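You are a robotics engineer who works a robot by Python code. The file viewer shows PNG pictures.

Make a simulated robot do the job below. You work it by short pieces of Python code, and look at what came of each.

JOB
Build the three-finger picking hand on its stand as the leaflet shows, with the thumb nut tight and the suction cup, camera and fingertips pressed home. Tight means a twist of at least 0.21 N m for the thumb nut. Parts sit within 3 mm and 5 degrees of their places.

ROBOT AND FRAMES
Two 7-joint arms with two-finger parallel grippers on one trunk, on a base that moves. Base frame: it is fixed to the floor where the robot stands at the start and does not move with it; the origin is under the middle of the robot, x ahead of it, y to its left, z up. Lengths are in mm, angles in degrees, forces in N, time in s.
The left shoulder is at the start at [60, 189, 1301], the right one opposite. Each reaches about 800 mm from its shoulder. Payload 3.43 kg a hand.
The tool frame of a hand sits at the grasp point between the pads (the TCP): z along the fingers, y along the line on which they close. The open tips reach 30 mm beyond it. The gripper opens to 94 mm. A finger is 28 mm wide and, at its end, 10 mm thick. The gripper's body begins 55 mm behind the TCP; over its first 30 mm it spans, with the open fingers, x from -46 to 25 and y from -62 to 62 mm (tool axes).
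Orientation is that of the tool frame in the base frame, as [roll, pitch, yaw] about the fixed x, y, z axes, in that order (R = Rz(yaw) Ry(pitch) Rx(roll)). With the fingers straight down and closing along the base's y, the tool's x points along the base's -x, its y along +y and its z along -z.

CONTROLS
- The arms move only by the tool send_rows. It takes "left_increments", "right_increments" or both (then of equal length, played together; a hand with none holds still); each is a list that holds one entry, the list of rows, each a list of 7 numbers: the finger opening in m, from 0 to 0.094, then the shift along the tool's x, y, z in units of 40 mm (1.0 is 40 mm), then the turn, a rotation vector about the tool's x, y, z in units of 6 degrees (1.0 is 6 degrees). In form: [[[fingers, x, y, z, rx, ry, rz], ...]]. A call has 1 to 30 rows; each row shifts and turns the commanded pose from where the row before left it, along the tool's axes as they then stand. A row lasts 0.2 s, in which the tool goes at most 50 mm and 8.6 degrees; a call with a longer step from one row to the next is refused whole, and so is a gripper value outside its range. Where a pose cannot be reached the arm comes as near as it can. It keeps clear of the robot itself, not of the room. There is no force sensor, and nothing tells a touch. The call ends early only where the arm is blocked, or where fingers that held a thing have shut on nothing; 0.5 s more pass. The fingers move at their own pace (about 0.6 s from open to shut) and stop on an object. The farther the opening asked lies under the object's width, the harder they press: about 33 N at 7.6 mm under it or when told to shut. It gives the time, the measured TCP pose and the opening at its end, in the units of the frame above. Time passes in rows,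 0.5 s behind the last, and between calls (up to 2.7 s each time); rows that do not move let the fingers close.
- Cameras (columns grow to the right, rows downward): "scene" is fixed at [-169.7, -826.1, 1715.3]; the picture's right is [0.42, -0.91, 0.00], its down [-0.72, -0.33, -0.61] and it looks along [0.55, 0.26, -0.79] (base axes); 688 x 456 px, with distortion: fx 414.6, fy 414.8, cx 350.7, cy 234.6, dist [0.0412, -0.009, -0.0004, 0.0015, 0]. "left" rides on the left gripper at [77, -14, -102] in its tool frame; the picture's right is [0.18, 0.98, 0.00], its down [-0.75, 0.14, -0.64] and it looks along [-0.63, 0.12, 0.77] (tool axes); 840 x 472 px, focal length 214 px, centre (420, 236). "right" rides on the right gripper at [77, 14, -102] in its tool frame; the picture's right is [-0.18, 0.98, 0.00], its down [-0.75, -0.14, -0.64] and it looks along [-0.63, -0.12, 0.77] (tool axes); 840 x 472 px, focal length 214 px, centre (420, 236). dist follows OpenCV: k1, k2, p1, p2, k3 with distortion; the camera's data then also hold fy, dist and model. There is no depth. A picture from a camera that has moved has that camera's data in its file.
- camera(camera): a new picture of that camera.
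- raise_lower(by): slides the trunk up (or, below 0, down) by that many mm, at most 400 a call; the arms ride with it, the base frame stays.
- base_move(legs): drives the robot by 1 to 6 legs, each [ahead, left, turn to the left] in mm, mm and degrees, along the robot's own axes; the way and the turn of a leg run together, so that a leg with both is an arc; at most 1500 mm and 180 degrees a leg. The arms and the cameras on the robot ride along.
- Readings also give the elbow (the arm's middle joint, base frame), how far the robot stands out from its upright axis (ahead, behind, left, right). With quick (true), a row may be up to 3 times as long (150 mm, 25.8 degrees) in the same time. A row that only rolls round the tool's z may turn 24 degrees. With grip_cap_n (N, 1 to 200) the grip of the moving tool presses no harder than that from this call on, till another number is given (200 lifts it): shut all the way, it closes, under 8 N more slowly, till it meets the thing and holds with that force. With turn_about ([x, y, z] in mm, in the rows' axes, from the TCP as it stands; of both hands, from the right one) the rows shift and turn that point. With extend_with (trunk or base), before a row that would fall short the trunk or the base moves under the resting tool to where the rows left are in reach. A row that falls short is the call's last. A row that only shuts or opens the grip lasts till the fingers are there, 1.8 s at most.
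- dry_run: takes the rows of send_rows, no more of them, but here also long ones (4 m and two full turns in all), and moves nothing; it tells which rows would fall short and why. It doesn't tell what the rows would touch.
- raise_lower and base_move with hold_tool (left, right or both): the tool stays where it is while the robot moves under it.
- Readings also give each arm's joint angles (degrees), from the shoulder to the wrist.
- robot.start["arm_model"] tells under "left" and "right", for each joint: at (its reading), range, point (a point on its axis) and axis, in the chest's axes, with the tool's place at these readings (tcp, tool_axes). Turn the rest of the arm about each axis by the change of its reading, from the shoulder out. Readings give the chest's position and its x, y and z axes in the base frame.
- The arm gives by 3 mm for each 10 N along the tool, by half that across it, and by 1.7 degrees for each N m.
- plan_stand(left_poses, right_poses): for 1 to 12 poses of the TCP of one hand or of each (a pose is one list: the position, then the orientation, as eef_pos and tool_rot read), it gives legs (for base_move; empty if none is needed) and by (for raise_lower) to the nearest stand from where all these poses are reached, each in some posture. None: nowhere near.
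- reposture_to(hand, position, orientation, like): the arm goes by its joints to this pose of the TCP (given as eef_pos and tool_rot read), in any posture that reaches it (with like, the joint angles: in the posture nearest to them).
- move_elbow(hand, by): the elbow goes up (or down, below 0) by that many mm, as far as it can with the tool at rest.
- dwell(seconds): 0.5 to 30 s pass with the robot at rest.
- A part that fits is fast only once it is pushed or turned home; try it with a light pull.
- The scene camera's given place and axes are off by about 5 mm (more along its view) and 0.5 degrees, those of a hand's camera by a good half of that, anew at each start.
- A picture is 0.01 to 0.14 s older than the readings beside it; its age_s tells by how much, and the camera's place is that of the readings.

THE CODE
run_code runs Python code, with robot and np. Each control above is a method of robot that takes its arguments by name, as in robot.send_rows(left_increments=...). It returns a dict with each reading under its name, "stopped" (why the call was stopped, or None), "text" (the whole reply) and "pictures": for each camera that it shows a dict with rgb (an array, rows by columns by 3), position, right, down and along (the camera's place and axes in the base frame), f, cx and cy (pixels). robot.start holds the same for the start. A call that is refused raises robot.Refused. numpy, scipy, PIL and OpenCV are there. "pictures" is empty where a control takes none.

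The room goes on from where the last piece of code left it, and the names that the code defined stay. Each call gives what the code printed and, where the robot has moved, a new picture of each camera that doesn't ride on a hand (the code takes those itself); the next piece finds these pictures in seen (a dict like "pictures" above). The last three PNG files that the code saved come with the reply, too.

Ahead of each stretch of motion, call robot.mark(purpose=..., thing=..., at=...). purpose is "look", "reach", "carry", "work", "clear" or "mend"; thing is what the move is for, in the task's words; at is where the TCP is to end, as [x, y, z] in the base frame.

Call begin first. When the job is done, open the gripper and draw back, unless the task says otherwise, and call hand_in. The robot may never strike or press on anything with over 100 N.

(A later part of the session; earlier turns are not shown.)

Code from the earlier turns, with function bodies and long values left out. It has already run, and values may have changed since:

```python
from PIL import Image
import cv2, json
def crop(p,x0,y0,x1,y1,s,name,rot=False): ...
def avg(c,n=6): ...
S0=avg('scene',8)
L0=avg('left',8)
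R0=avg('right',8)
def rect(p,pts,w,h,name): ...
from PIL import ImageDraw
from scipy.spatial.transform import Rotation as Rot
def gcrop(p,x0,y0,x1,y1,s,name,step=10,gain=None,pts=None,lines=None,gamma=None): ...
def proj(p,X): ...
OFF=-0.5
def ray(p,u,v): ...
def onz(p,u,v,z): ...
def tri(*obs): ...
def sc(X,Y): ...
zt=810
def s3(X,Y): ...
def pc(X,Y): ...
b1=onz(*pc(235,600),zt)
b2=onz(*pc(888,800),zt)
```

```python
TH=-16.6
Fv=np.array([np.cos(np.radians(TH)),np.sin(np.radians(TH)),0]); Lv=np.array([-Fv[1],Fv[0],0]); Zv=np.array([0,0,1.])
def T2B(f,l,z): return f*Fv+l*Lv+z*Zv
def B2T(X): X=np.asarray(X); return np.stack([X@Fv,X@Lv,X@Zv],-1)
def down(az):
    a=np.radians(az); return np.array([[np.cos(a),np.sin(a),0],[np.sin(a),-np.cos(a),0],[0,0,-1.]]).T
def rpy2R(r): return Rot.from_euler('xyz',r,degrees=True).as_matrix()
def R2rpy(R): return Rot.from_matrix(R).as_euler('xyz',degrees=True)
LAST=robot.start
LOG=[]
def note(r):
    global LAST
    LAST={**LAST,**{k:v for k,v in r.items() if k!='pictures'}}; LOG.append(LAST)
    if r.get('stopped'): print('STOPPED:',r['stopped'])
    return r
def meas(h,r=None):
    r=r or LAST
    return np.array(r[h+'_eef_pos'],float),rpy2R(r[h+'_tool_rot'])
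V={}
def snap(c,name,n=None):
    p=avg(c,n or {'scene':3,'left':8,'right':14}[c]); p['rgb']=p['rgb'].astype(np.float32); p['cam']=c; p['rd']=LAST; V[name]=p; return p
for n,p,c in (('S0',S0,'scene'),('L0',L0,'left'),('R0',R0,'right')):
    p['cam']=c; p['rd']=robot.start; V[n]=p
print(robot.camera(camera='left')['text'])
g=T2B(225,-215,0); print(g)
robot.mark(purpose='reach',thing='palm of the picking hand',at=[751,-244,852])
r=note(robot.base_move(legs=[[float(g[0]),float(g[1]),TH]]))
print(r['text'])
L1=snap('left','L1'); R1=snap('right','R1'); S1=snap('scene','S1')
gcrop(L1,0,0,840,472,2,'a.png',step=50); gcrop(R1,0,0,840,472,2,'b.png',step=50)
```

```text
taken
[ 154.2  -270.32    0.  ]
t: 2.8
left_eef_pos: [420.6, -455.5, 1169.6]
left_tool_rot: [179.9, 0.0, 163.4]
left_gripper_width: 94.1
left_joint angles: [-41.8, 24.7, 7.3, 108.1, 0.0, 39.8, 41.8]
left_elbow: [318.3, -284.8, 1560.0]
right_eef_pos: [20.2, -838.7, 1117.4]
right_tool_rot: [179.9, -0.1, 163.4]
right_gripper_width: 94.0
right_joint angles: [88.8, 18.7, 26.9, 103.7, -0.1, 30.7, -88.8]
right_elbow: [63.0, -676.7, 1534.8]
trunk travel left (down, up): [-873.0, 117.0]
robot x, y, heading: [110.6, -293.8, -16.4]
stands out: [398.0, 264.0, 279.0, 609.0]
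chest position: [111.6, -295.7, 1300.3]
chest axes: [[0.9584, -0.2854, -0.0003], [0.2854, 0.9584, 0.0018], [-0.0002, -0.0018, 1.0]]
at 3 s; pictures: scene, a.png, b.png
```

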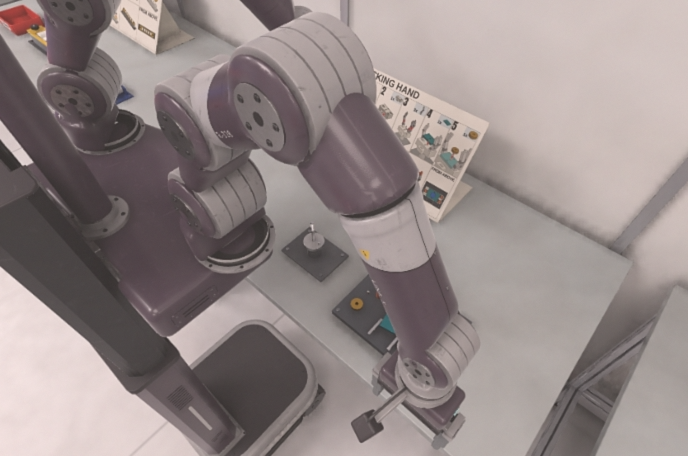

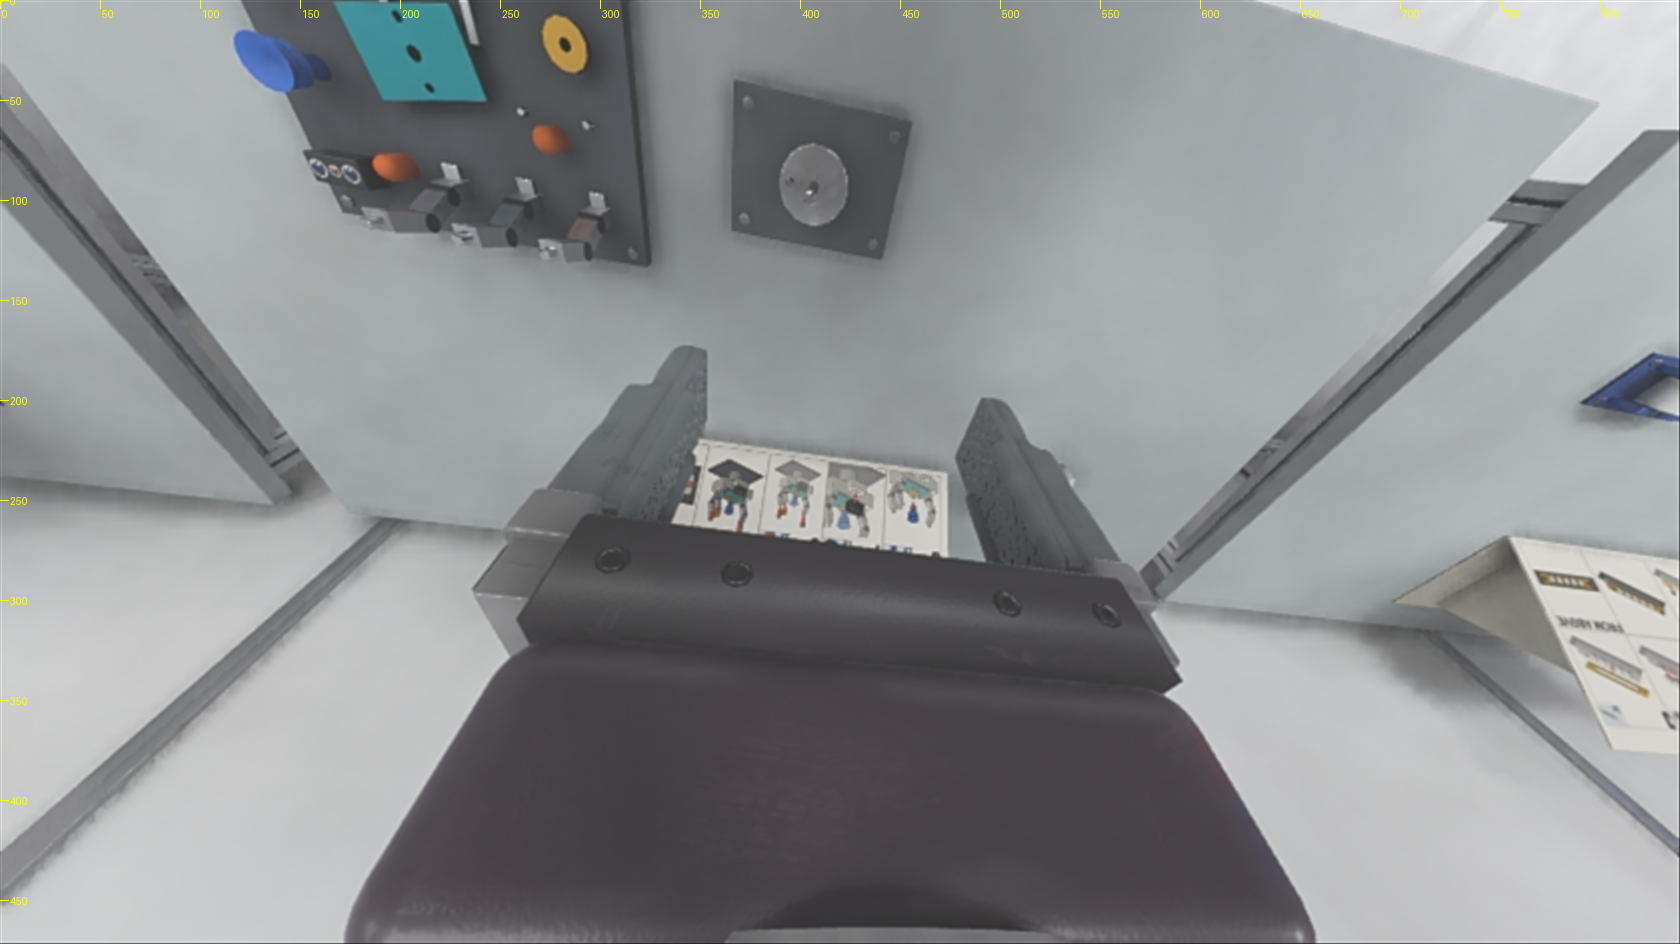

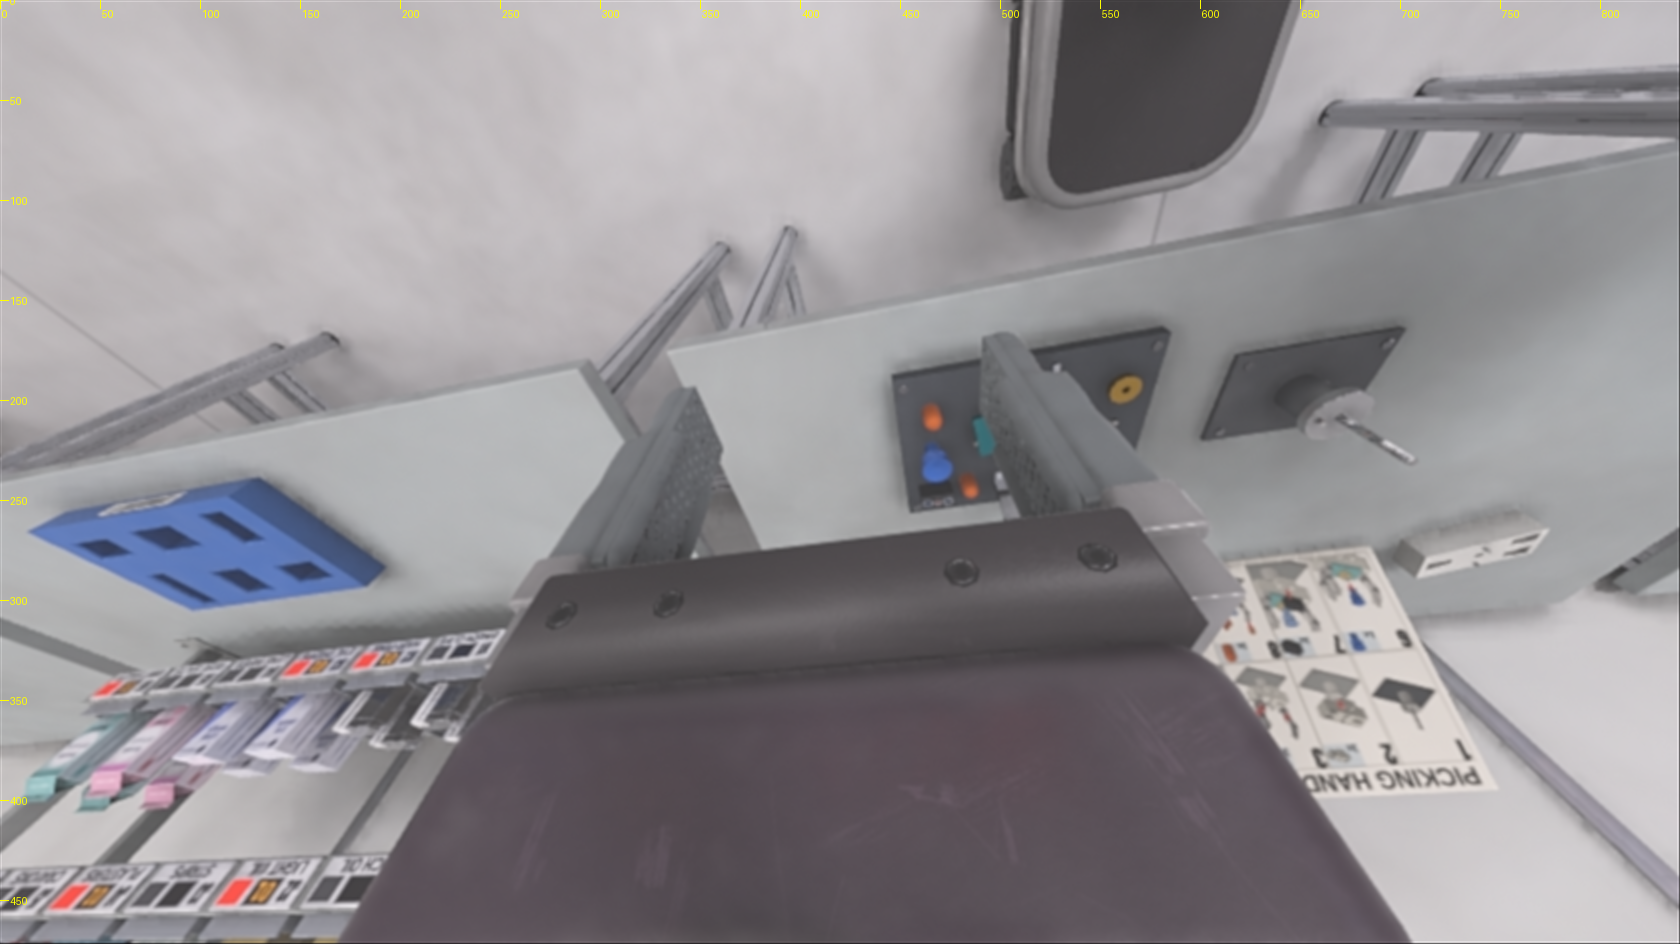

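```python
gcrop(L1,110,0,340,145,8,'a.png')
gcrop(L1,355,30,465,140,10,'b.png')
gcrop(R1,590,150,790,410,6,'c.png')
for p in (L0,L1,R0,R1):
    t,R=meas(p['cam'],p['rd'])
    print(p['cam'],R.T@(p['position']-t),(R.T@p['right']).round(4).tolist(),(R.T@p['down']).round(4).tolist(),(R.T@p['along']).round(4).tolist())
print('leaf TL',tri(s3(1091,190),(R1,748,395)))
print('leaf BL',tri(s3(992,468),(R1,685,273),(L1,473,236)))
print('leaf TR',tri(s3(1468,368),(L0,-1.5,321.5)))
```

```text
left [  78.92  -15.52 -103.67] [0.1827, 0.9832, 0.0015] [-0.7545, 0.1412, -0.6409] [-0.6304, 0.116, 0.7676]
left [  77.66  -14.1  -103.92] [0.183, 0.9832, 0.0] [-0.7537, 0.1402, -0.6421] [-0.6312, 0.1176, 0.7666]
right [  77.8    13.86 -101.75] [-0.1839, 0.9829, 0.0019] [-0.7541, -0.1398, -0.6417] [-0.6305, -0.1194, 0.767]
right [ 78.05  14.63 -99.64] [-0.1835, 0.983, -0.0003] [-0.7537, -0.1409, -0.6419] [-0.631, -0.1175, 0.7668]
leaf TL (array([ 851.1, -393.1, 1071.4]), [[-0.5, 0.0], [-0.8, 0.2]])
leaf BL (array([ 737.2, -336.1,  807.9]), [[0.1, -2.4], [-1.6, 0.5], [0.3, -3.0]])
leaf TR (array([ 767.9, -777.8, 1063. ]), [[0.9, -5.1], [2.6, -7.0]])
at 3 s; pictures: a.png, b.png, c.png
```

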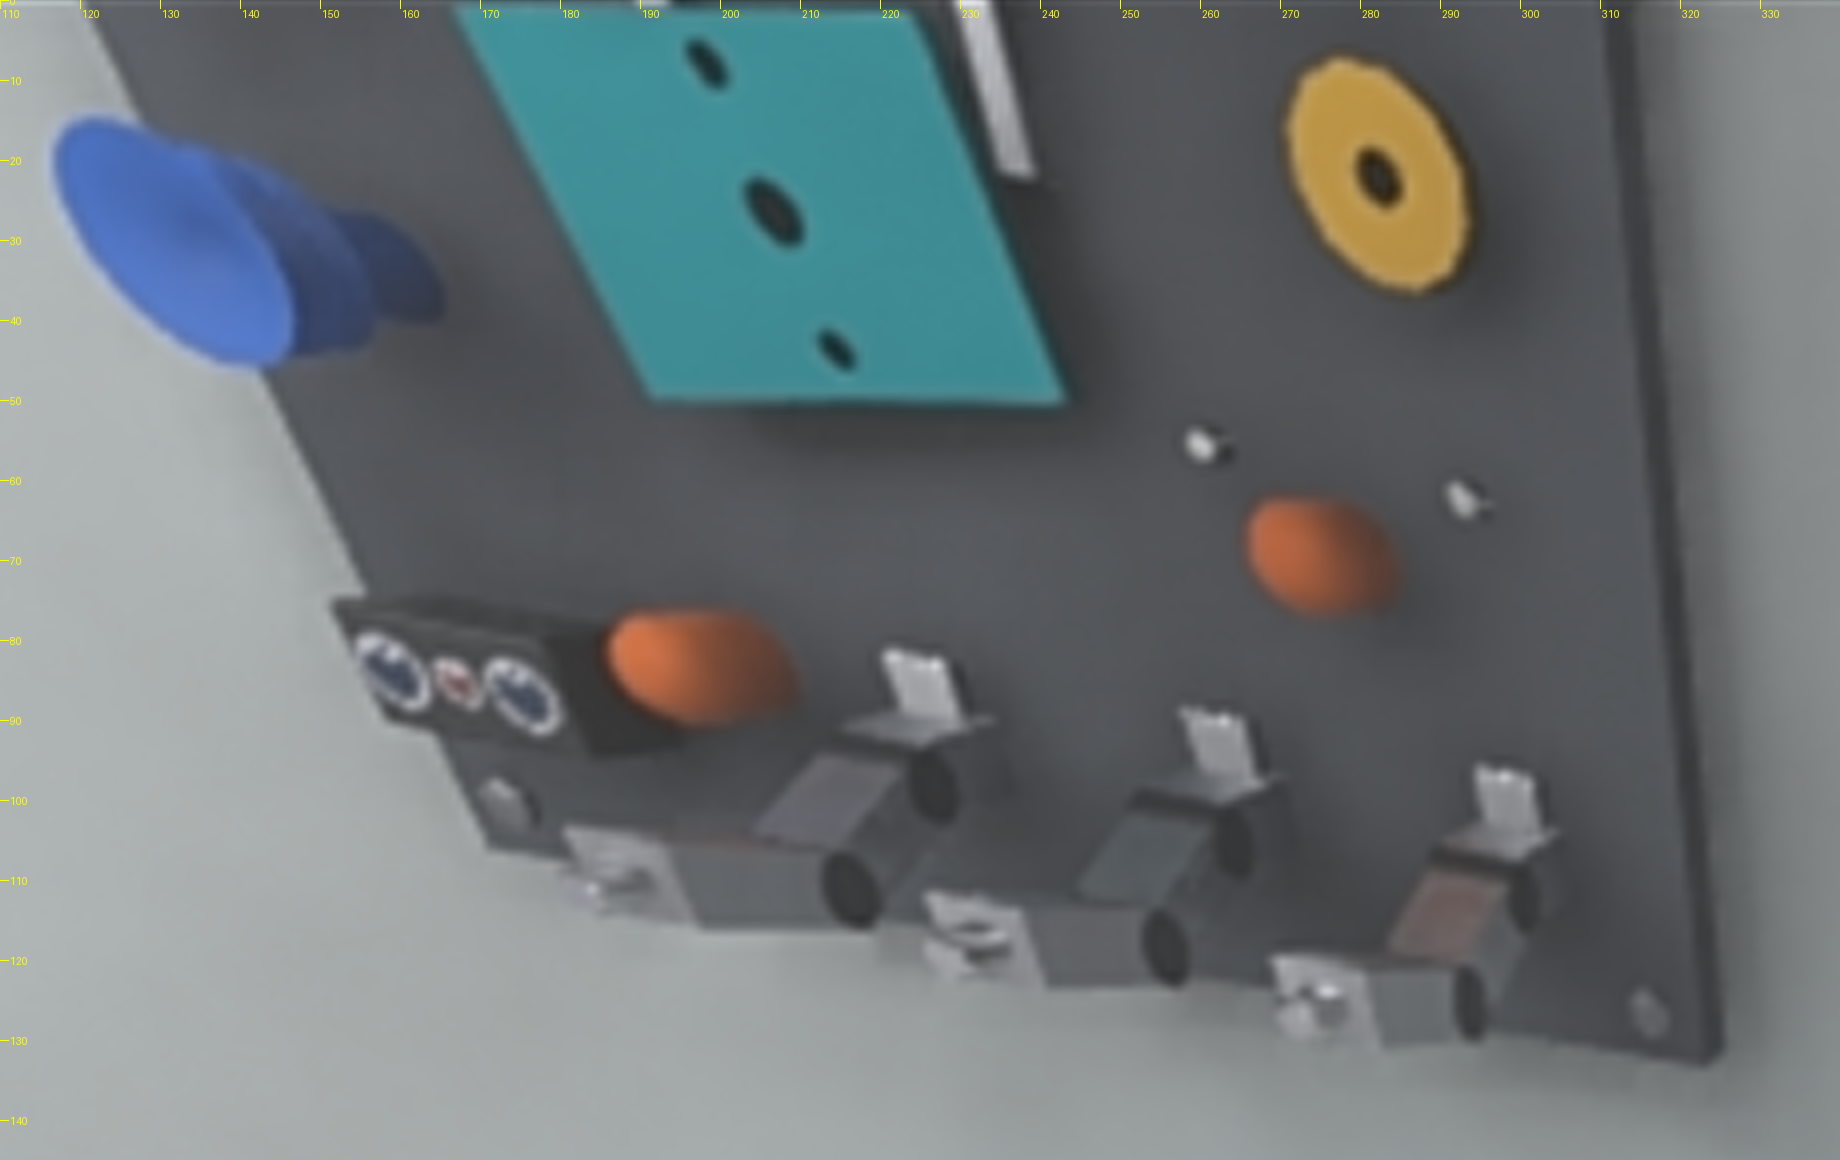

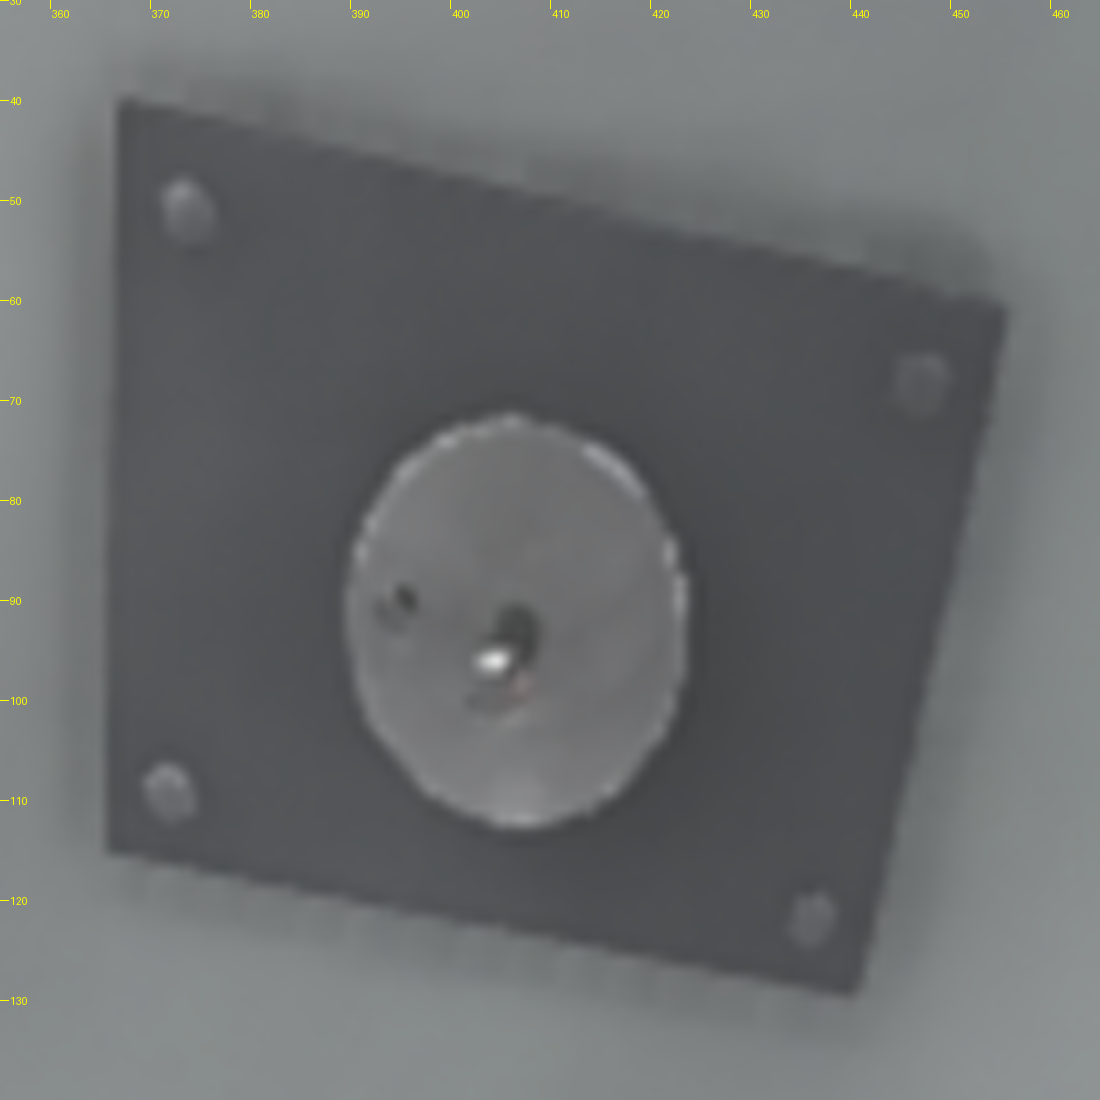

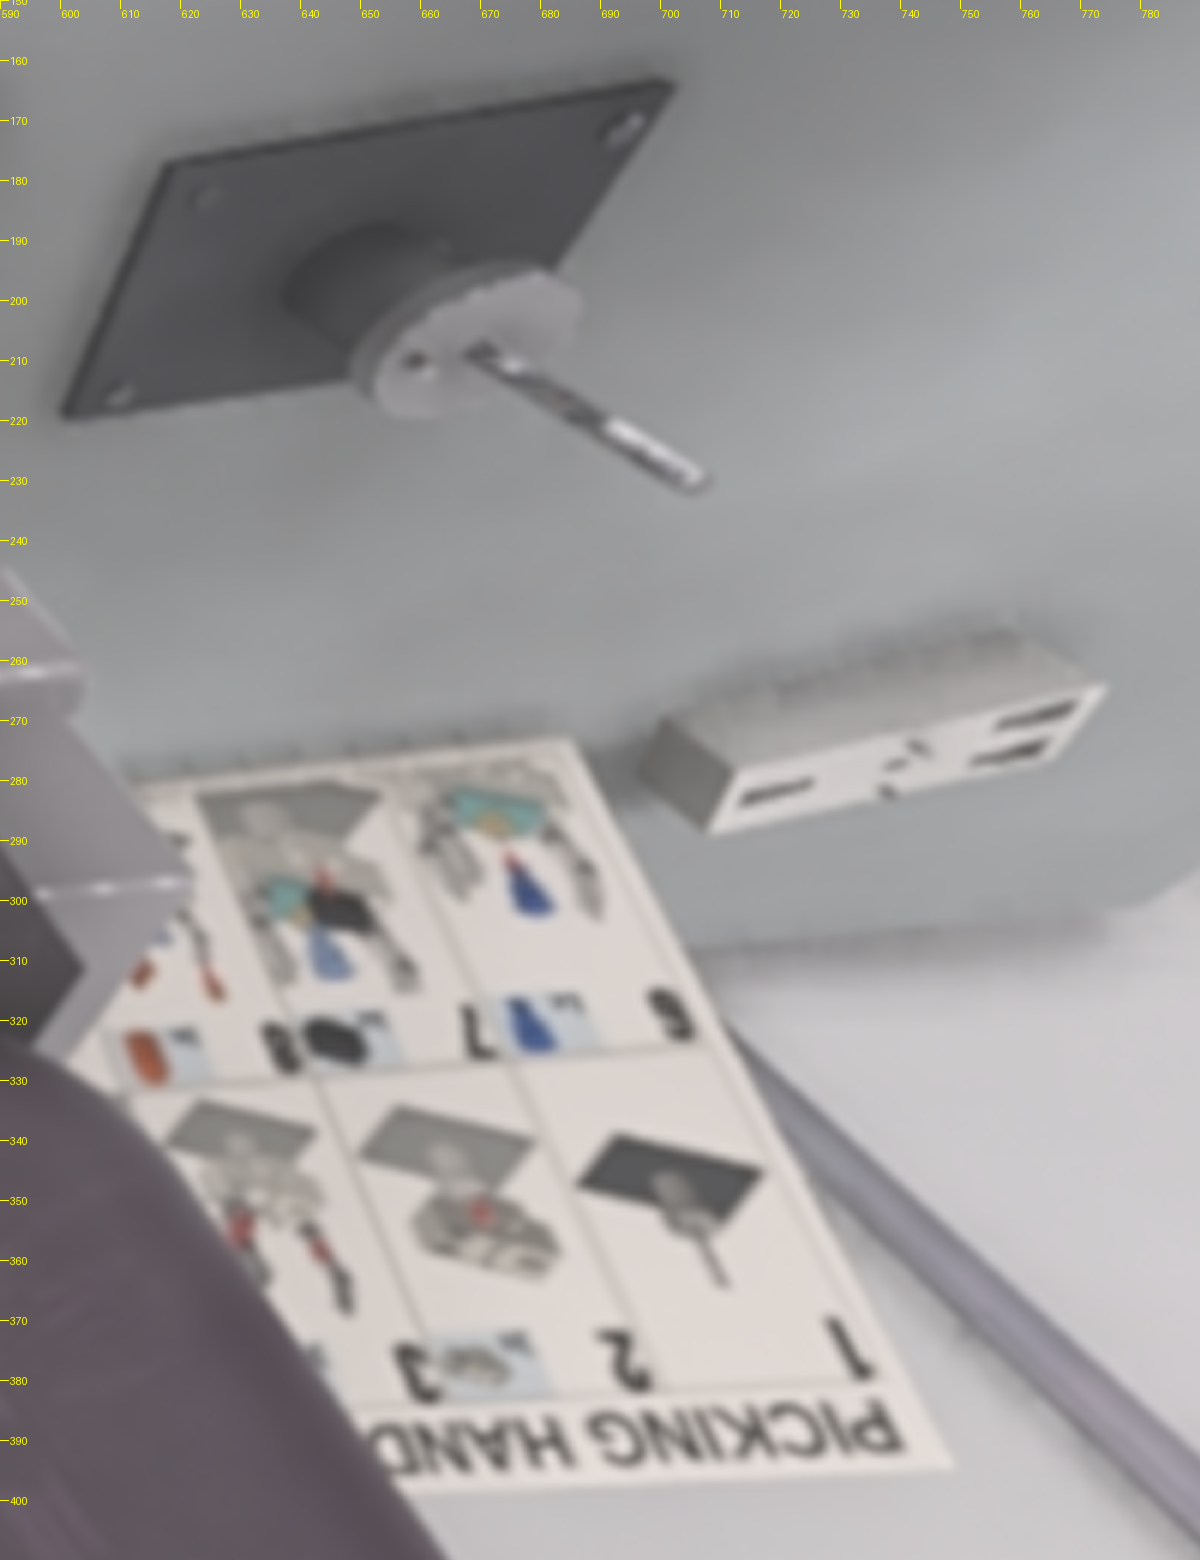

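```python
CMD={h:meas(h) for h in ('left','right')}
GR={'left':0.094,'right':0.094}
def plan(h,wps,v=30,w=7.5,smooth=2,start=None,nmin=1):
    """wps: list of (pos,R); returns list of poses, one per row"""
    p0,R0_=start or CMD[h]
    ps=[np.array(p0,float)]; Rs=[R0_]; ts=[0]
    for wp in wps:
        p=np.array(wp[0],float); R=wp[1] if wp[1] is not None else Rs[-1]
        vv=wp[2] if len(wp)>2 else v
        a=np.degrees(Rot.from_matrix(Rs[-1].T@R).magnitude())
        ts.append(ts[-1]+max(np.linalg.norm(p-ps[-1])/vv,a/w,1e-3)); ps.append(p); Rs.append(R)
    n=max(nmin,int(np.ceil(ts[-1]-1e-6))); tt=np.linspace(0,ts[-1],n+1)
    from scipy.spatial.transform import Slerp
    P_=np.array([np.interp(tt,ts,np.array(ps)[:,i]) for i in range(3)]).T
    Q=Slerp(ts,Rot.from_matrix(np.array(Rs)))(np.clip(tt,0,ts[-1]))
    out=[]
    for i in range(1,n+smooth):
        idx=np.clip(np.arange(i-smooth+1,i+1),0,n)
        out.append((P_[idx].mean(0),Q[idx].mean().as_matrix()))
    return out
def torows(h,poses,g=None,start=None):
    p,R=start or CMD[h]; rows=[]
    for i,(q,Q) in enumerate(poses):
        gi=GR[h] if g is None else (g[i] if isinstance(g,(list,np.ndarray)) else g)
        rows.append([float(gi)]+(R.T@(q-p)/40).tolist()+(np.degrees(Rot.from_matrix(R.T@Q).as_rotvec())/6).tolist())
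        p,R=q,Q
    return rows
def azof(R): return np.degrees(np.arctan2(R[1,0],R[0,0]))
def show(h):
    p,R=meas(h); c,C=CMD[h]
    print(h,'t',LAST['t'],'meas',p,LAST[h+'_tool_rot'],'err',(p-c).round(1),np.degrees(Rot.from_matrix(R@C.T).as_rotvec()).round(2),'w',LAST[h+'_gripper_width'],'J',LAST[h+'_joint angles'],'chest z',LAST['chest position'][2])
def go(h,wps,g=None,v=30,w=7.5,smooth=2,dry=False,nmin=1,**kw):
    poses=plan(h,wps,v,w,smooth,nmin=nmin); rows=torows(h,poses,g)
    if dry:
        print(len(rows),'rows'); print(robot.dry_run(**{h+'_increments':[rows]})['text']); return
    assert len(rows)<=30,len(rows)
    r=note(robot.send_rows(**{h+'_increments':[rows]},**kw))
    CMD[h]=poses[-1]; GR[h]=rows[-1][0]; LAST['cmd']=dict(CMD); show(h)
    if r.get('stopped'): print(r['text'])
    return r
def dry(h,wps,start=None):
    rows=torows(h,[(np.array(p,float),R) for p,R in wps]); print(robot.dry_run(**{h+'_increments':[rows]})['text'])
dry('left',[([645,-390,1020],down(90)),([751,-244,990],down(90)),([751,-244,850],down(90))])
```

```text
every row is in reach
at 3 s; pictures: scene
```

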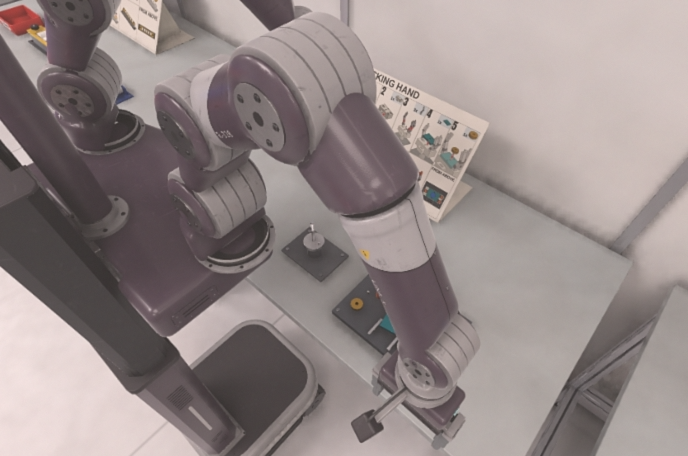

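```python
robot.mark(purpose='reach',thing='palm of the picking hand',at=[751,-244,852])
r=note(robot.raise_lower(by=-70))
CMD={h:meas(h) for h in ('left','right')}
L2=snap('left','L2'); R2=snap('right','R2')
show('left'); show('right')
go('left',[([650,-385,1020],down(90))],v=35)
L3=snap('left','L3')
gcrop(L3,0,0,840,472,2,'a.png',step=50)
gcrop(L2,60,0,340,150,6,'b.png')
```

```text
left t 4.2 meas [ 422.3 -456.  1101.9] [179.9, 0.0, 163.4] err [0. 0. 0.] [0. 0. 0.] w 94.1 J [-41.9, 24.8, 7.2, 108.1, 0.0, 39.9, 41.9] chest z 1231.1
right t 4.2 meas [  20.8 -836.9 1046.3] [179.9, -0.1, 163.4] err [0. 0. 0.] [0. 0. 0.] w 94.0 J [88.8, 18.6, 27.2, 103.4, -0.1, 30.8, -88.7] chest z 1231.1
left t 6.9 meas [ 649.  -384.5 1018.2] [-179.8, 0.1, 89.9] err [-1.   0.5 -1.8] [-0.1  0.2 -0.1] w 94.1 J [-14.0, 52.4, 4.0, 77.6, 0.4, 46.0, -59.8] chest z 1230.8
at 7 s; pictures: scene, a.png, b.png
```

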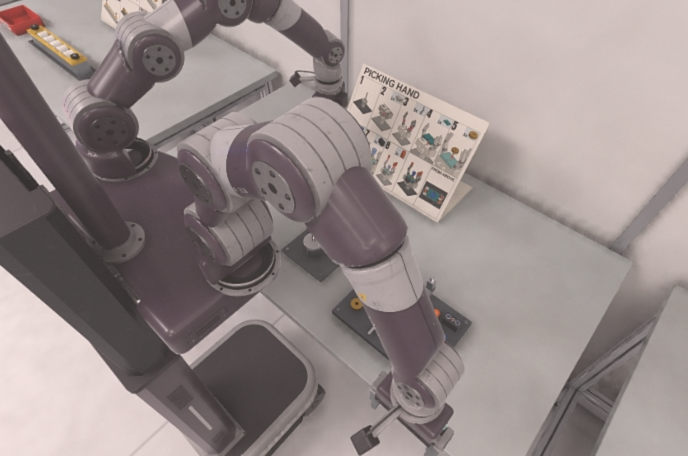

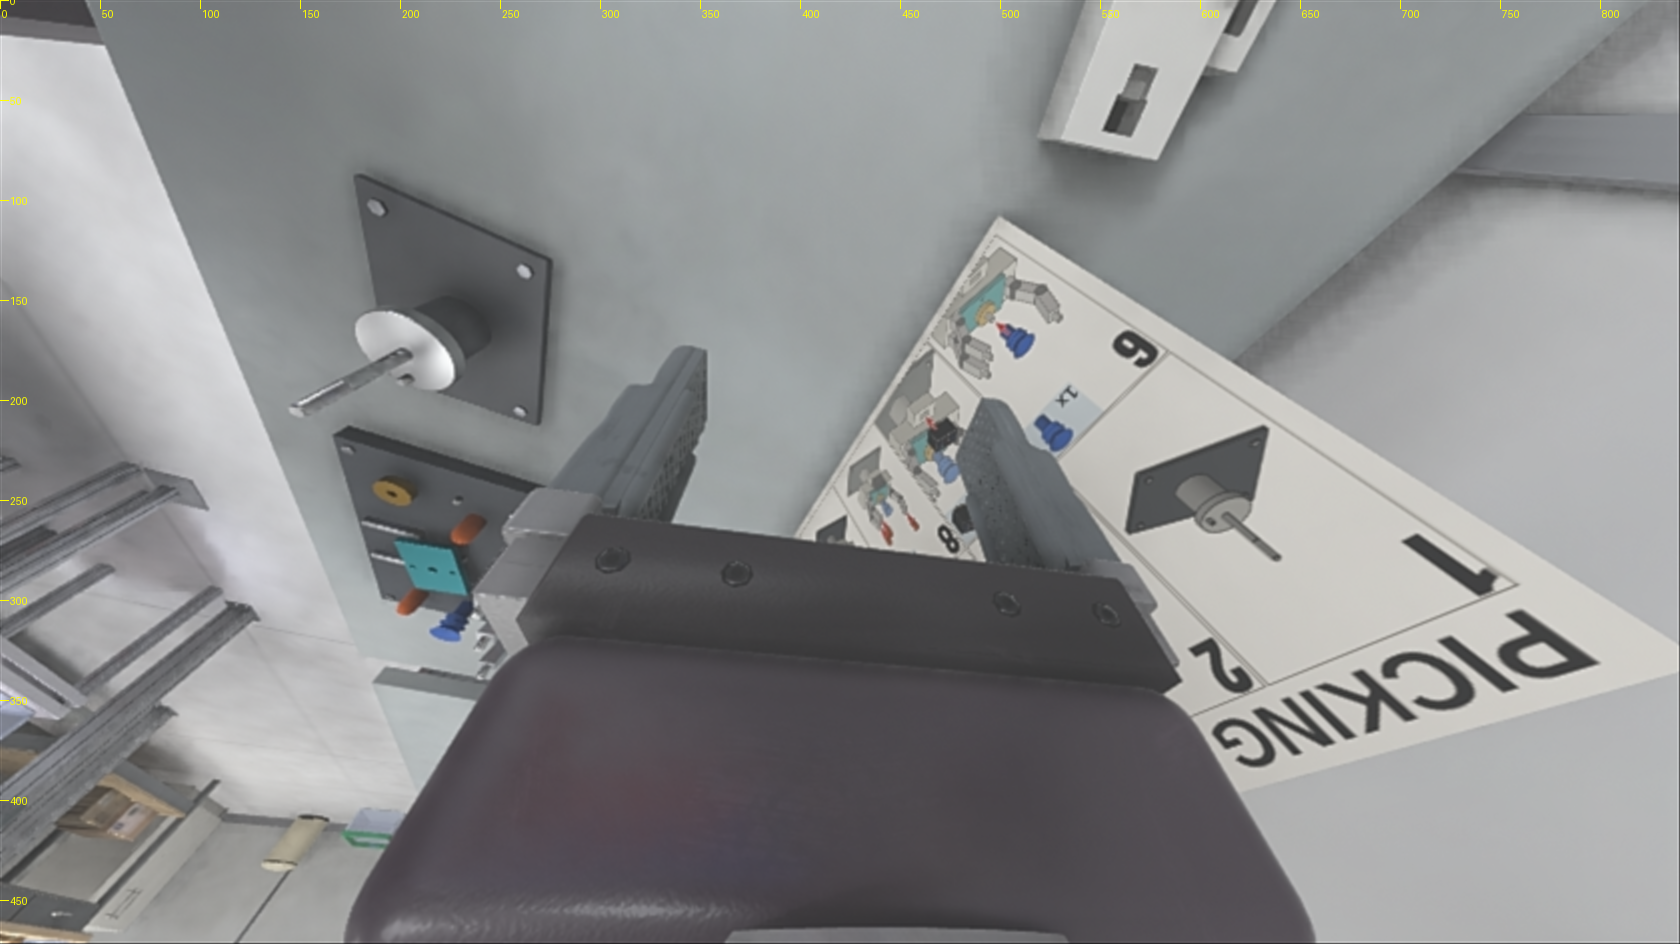

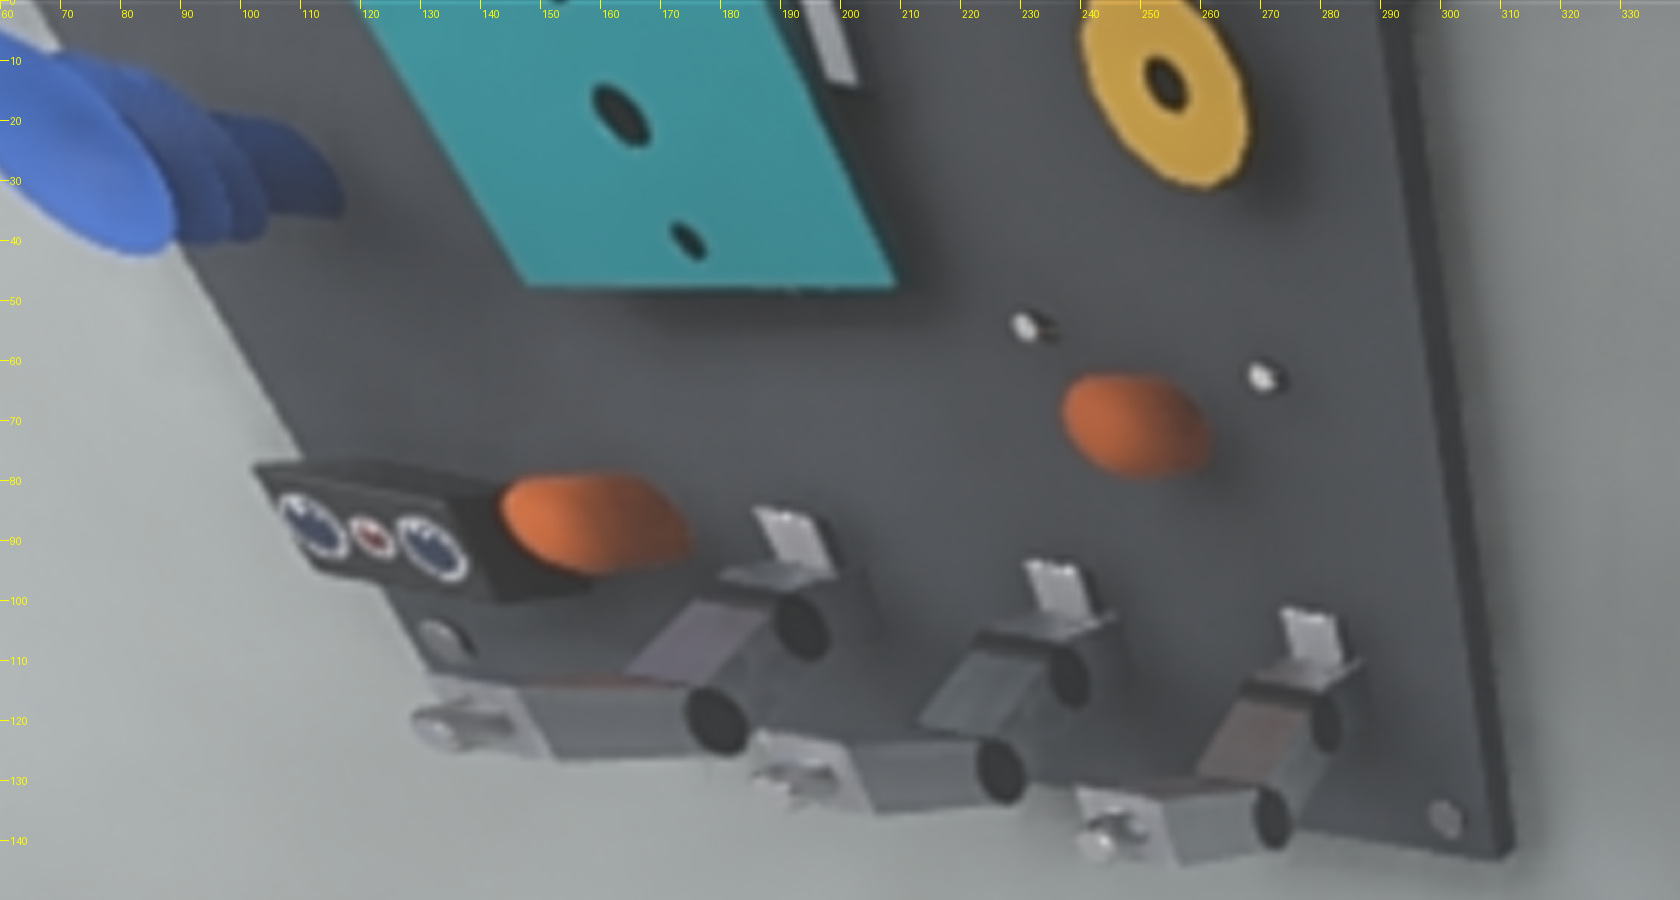

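```python
def rect3(p,O,U,Vv,w,h,s,name=None,gain=None):
    """sample plane O+U*a+Vv*b, a in 0..w, b in 0..h (mm), s px/mm"""
    a,b=np.meshgrid(np.arange(int(w*s))/s,np.arange(int(h*s))/s)
    X=np.asarray(O,float)+a[...,None]*np.asarray(U)+b[...,None]*np.asarray(Vv)
    uv=proj(p,X).astype(np.float32)
    o=cv2.remap(p['rgb'].astype(np.float32),uv[...,0],uv[...,1],cv2.INTER_CUBIC)
    if gain=='auto':
        lo,hi=np.percentile(o,[0.3,99.8]); o=(o-lo)/(hi-lo)*255
    im=Image.fromarray(np.clip(o,0,255).astype(np.uint8))
    if name: im.save(name)
    return im
BL,_=tri((L3,499.5,108),(R1,685,273),(L1,473,236)); TL=np.array([851,-380,1071.])
print(BL,_)
dn=(BL-TL)/np.linalg.norm(BL-TL)
rect3(L3,TL+10*Lv,-Lv,dn,270,300,5,'a.png')
print(tri((L3,578.5,80),pc(1045,432),(R1,708,289)),tri((L3,529.5,70),pc(892,640),(R1,712.5,278.5)))
go('left',[([740,-258,985],down(90)),([755,-242,925],down(90))],v=30)
L4=snap('left','L4')
gcrop(L4,0,0,840,472,2,'b.png',step=50)
```

```text
[ 740.4 -336.1  810.7] [[0.3, -2.4], [-0.9, 1.9], [0.4, -1.5]]
(array([ 798.3, -294.2,  836.5]), [[-4.5, -3.0], [-0.2, -2.0], [-2.6, -0.1]]) (array([ 744.1, -295.5,  834.6]), [[-3.7, -3.4], [0.2, -2.0], [-2.5, -0.5]])
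left t 9.8 meas [ 754.  -241.   923.5] [-179.9, 0.2, 90.0] err [-1.   1.  -1.5] [-0.2  0.1 -0. ] w 94.1 J [5.0, 74.0, 1.5, 55.4, 0.3, 49.0, -78.6] chest z 1230.6
at 10 s; pictures: scene, a.png, b.png
```

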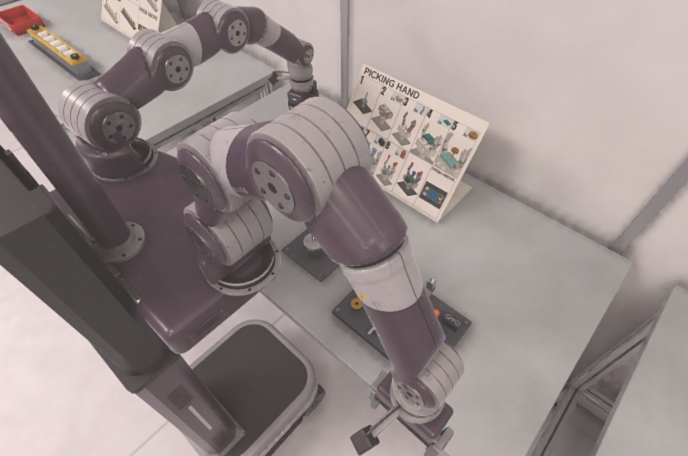

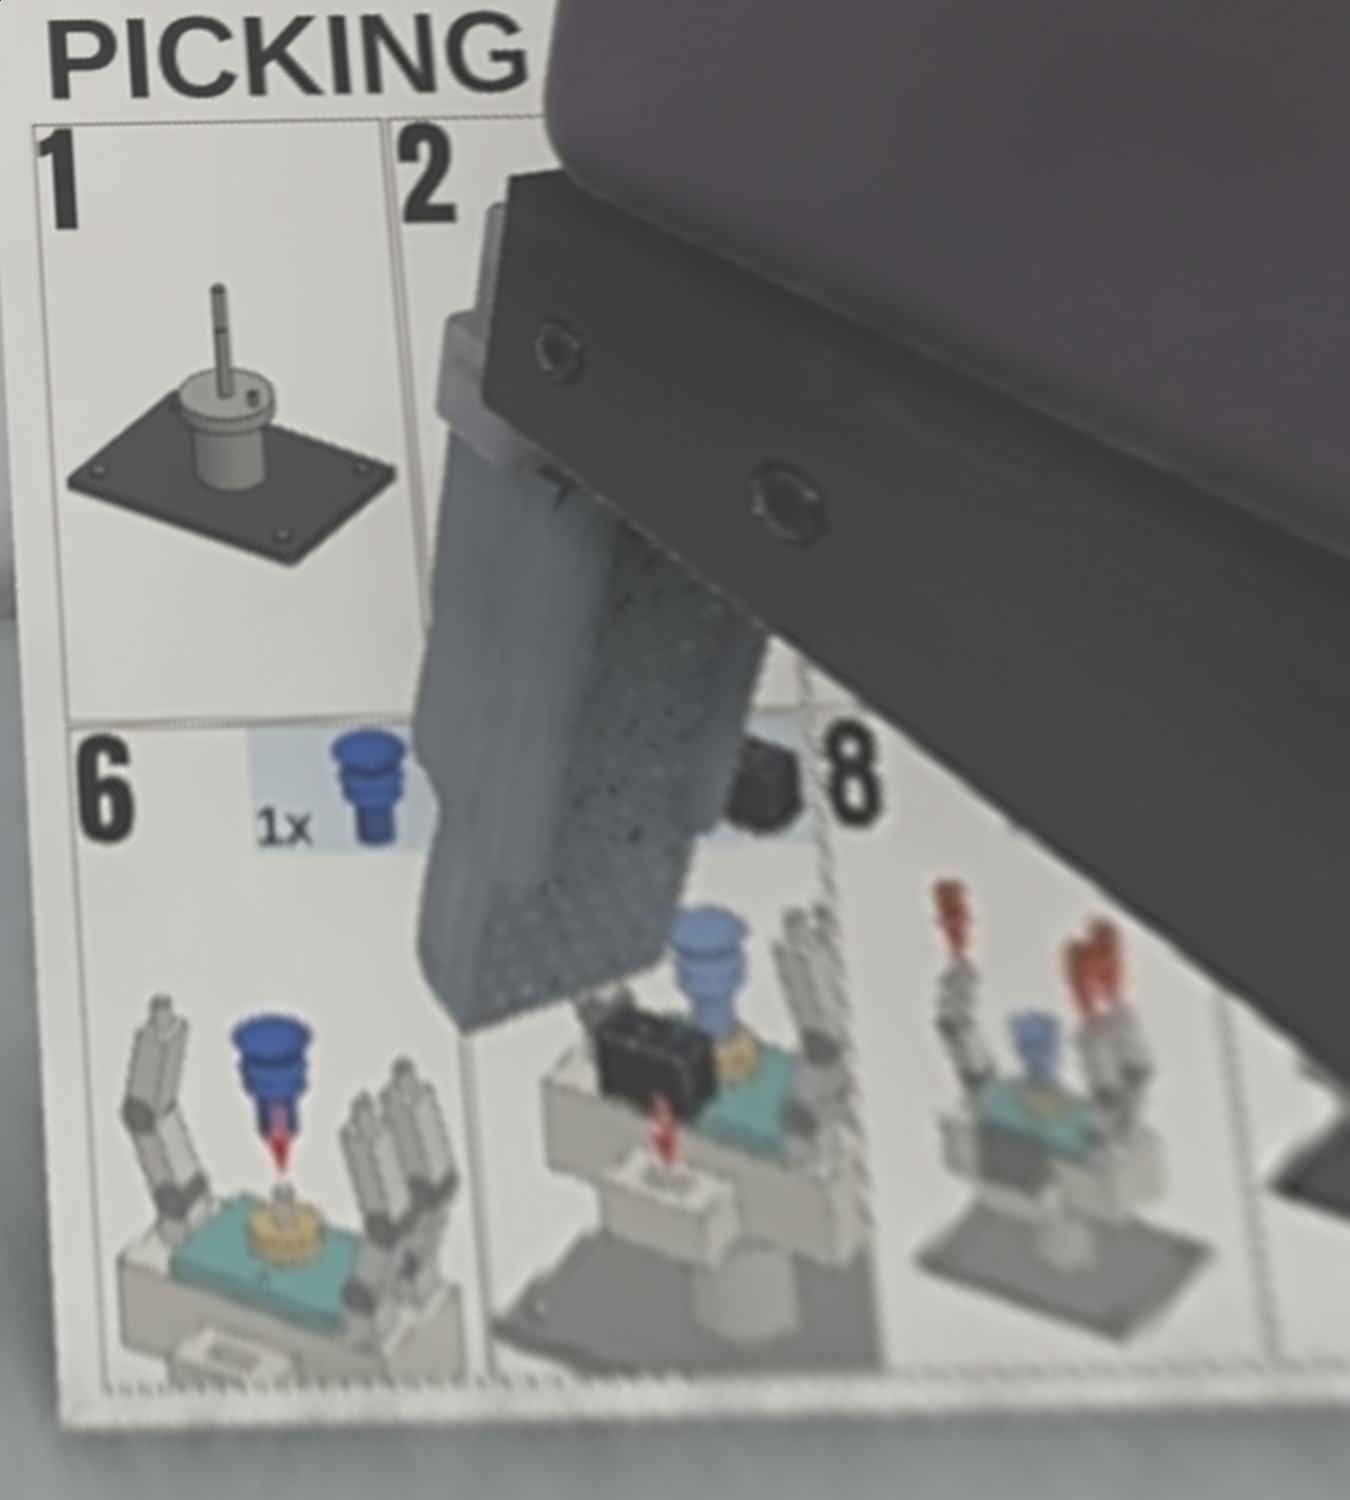

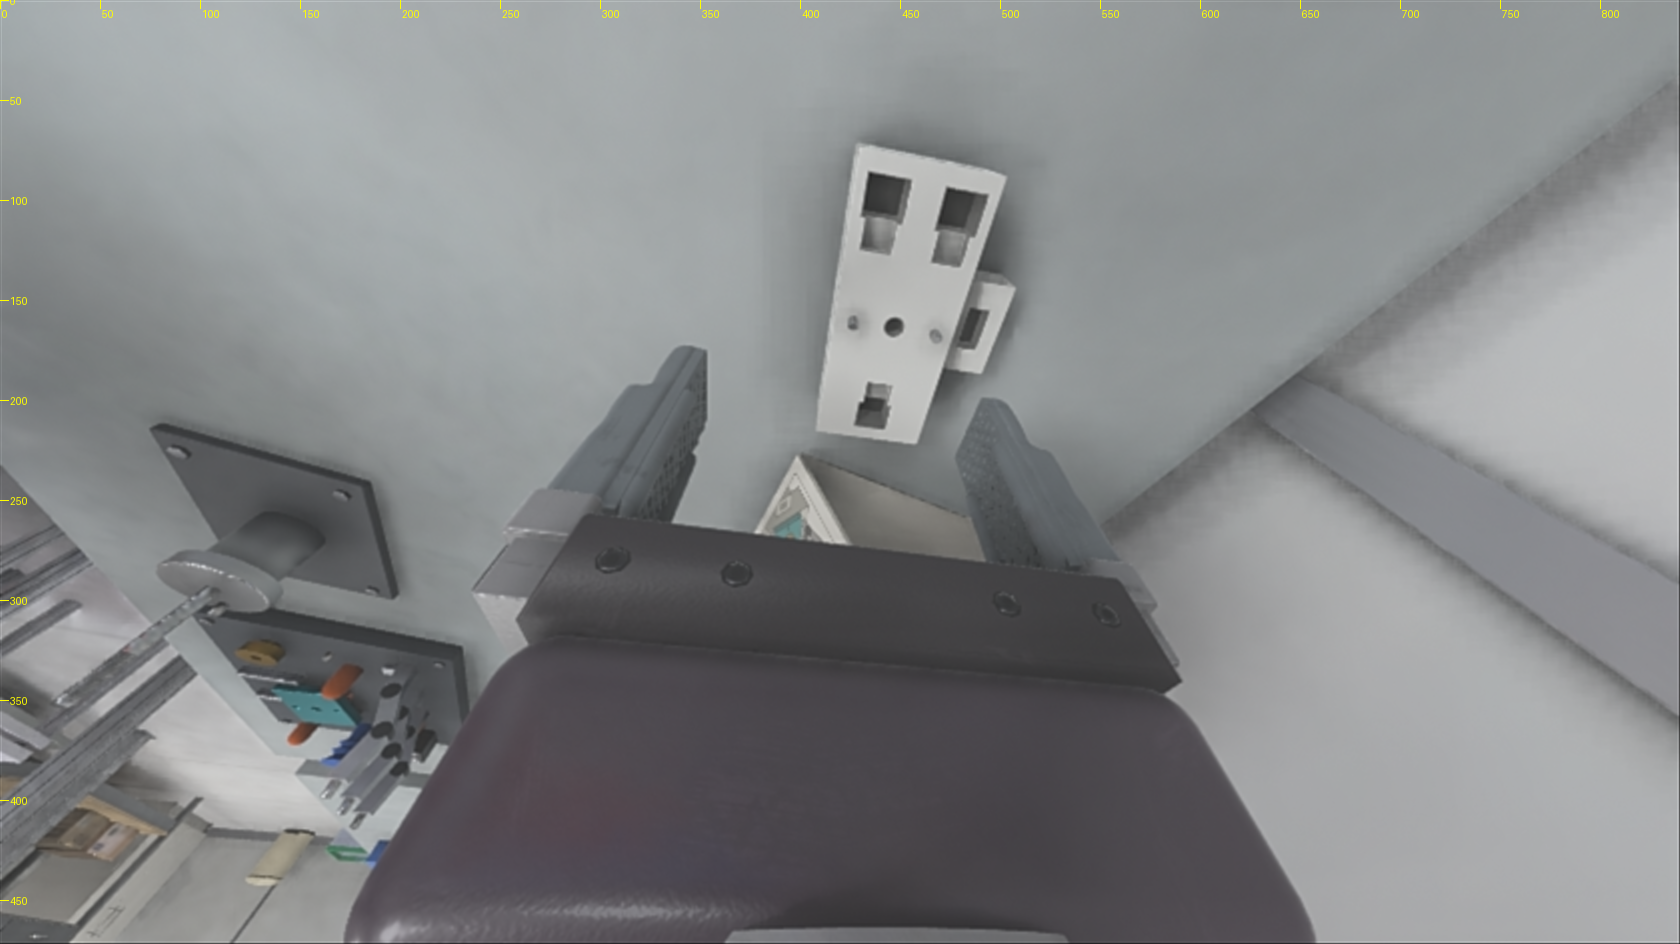

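```python
def sheet(ims,name,cols=2):
    rows=[ims[i:i+cols] for i in range(0,len(ims),cols)]
    W=max(sum(i.width for i in r) for r in rows); H=sum(max(i.height for i in r) for r in rows)
    o=Image.new('RGB',(W,H)); y=0
    for r in rows:
        x=0
        for i in r: o.paste(i,(x,y)); x+=i.width
        y+=max(i.height for i in r)
    o.save(name)
gcrop(L4,390,60,520,240,8,'a.png')
gcrop(L3,130,80,290,330,6,'b.png')
gcrop(L4,10,200,250,420,6,'c.png')
```

```text
at 10 s; pictures: a.png, b.png, c.png
```

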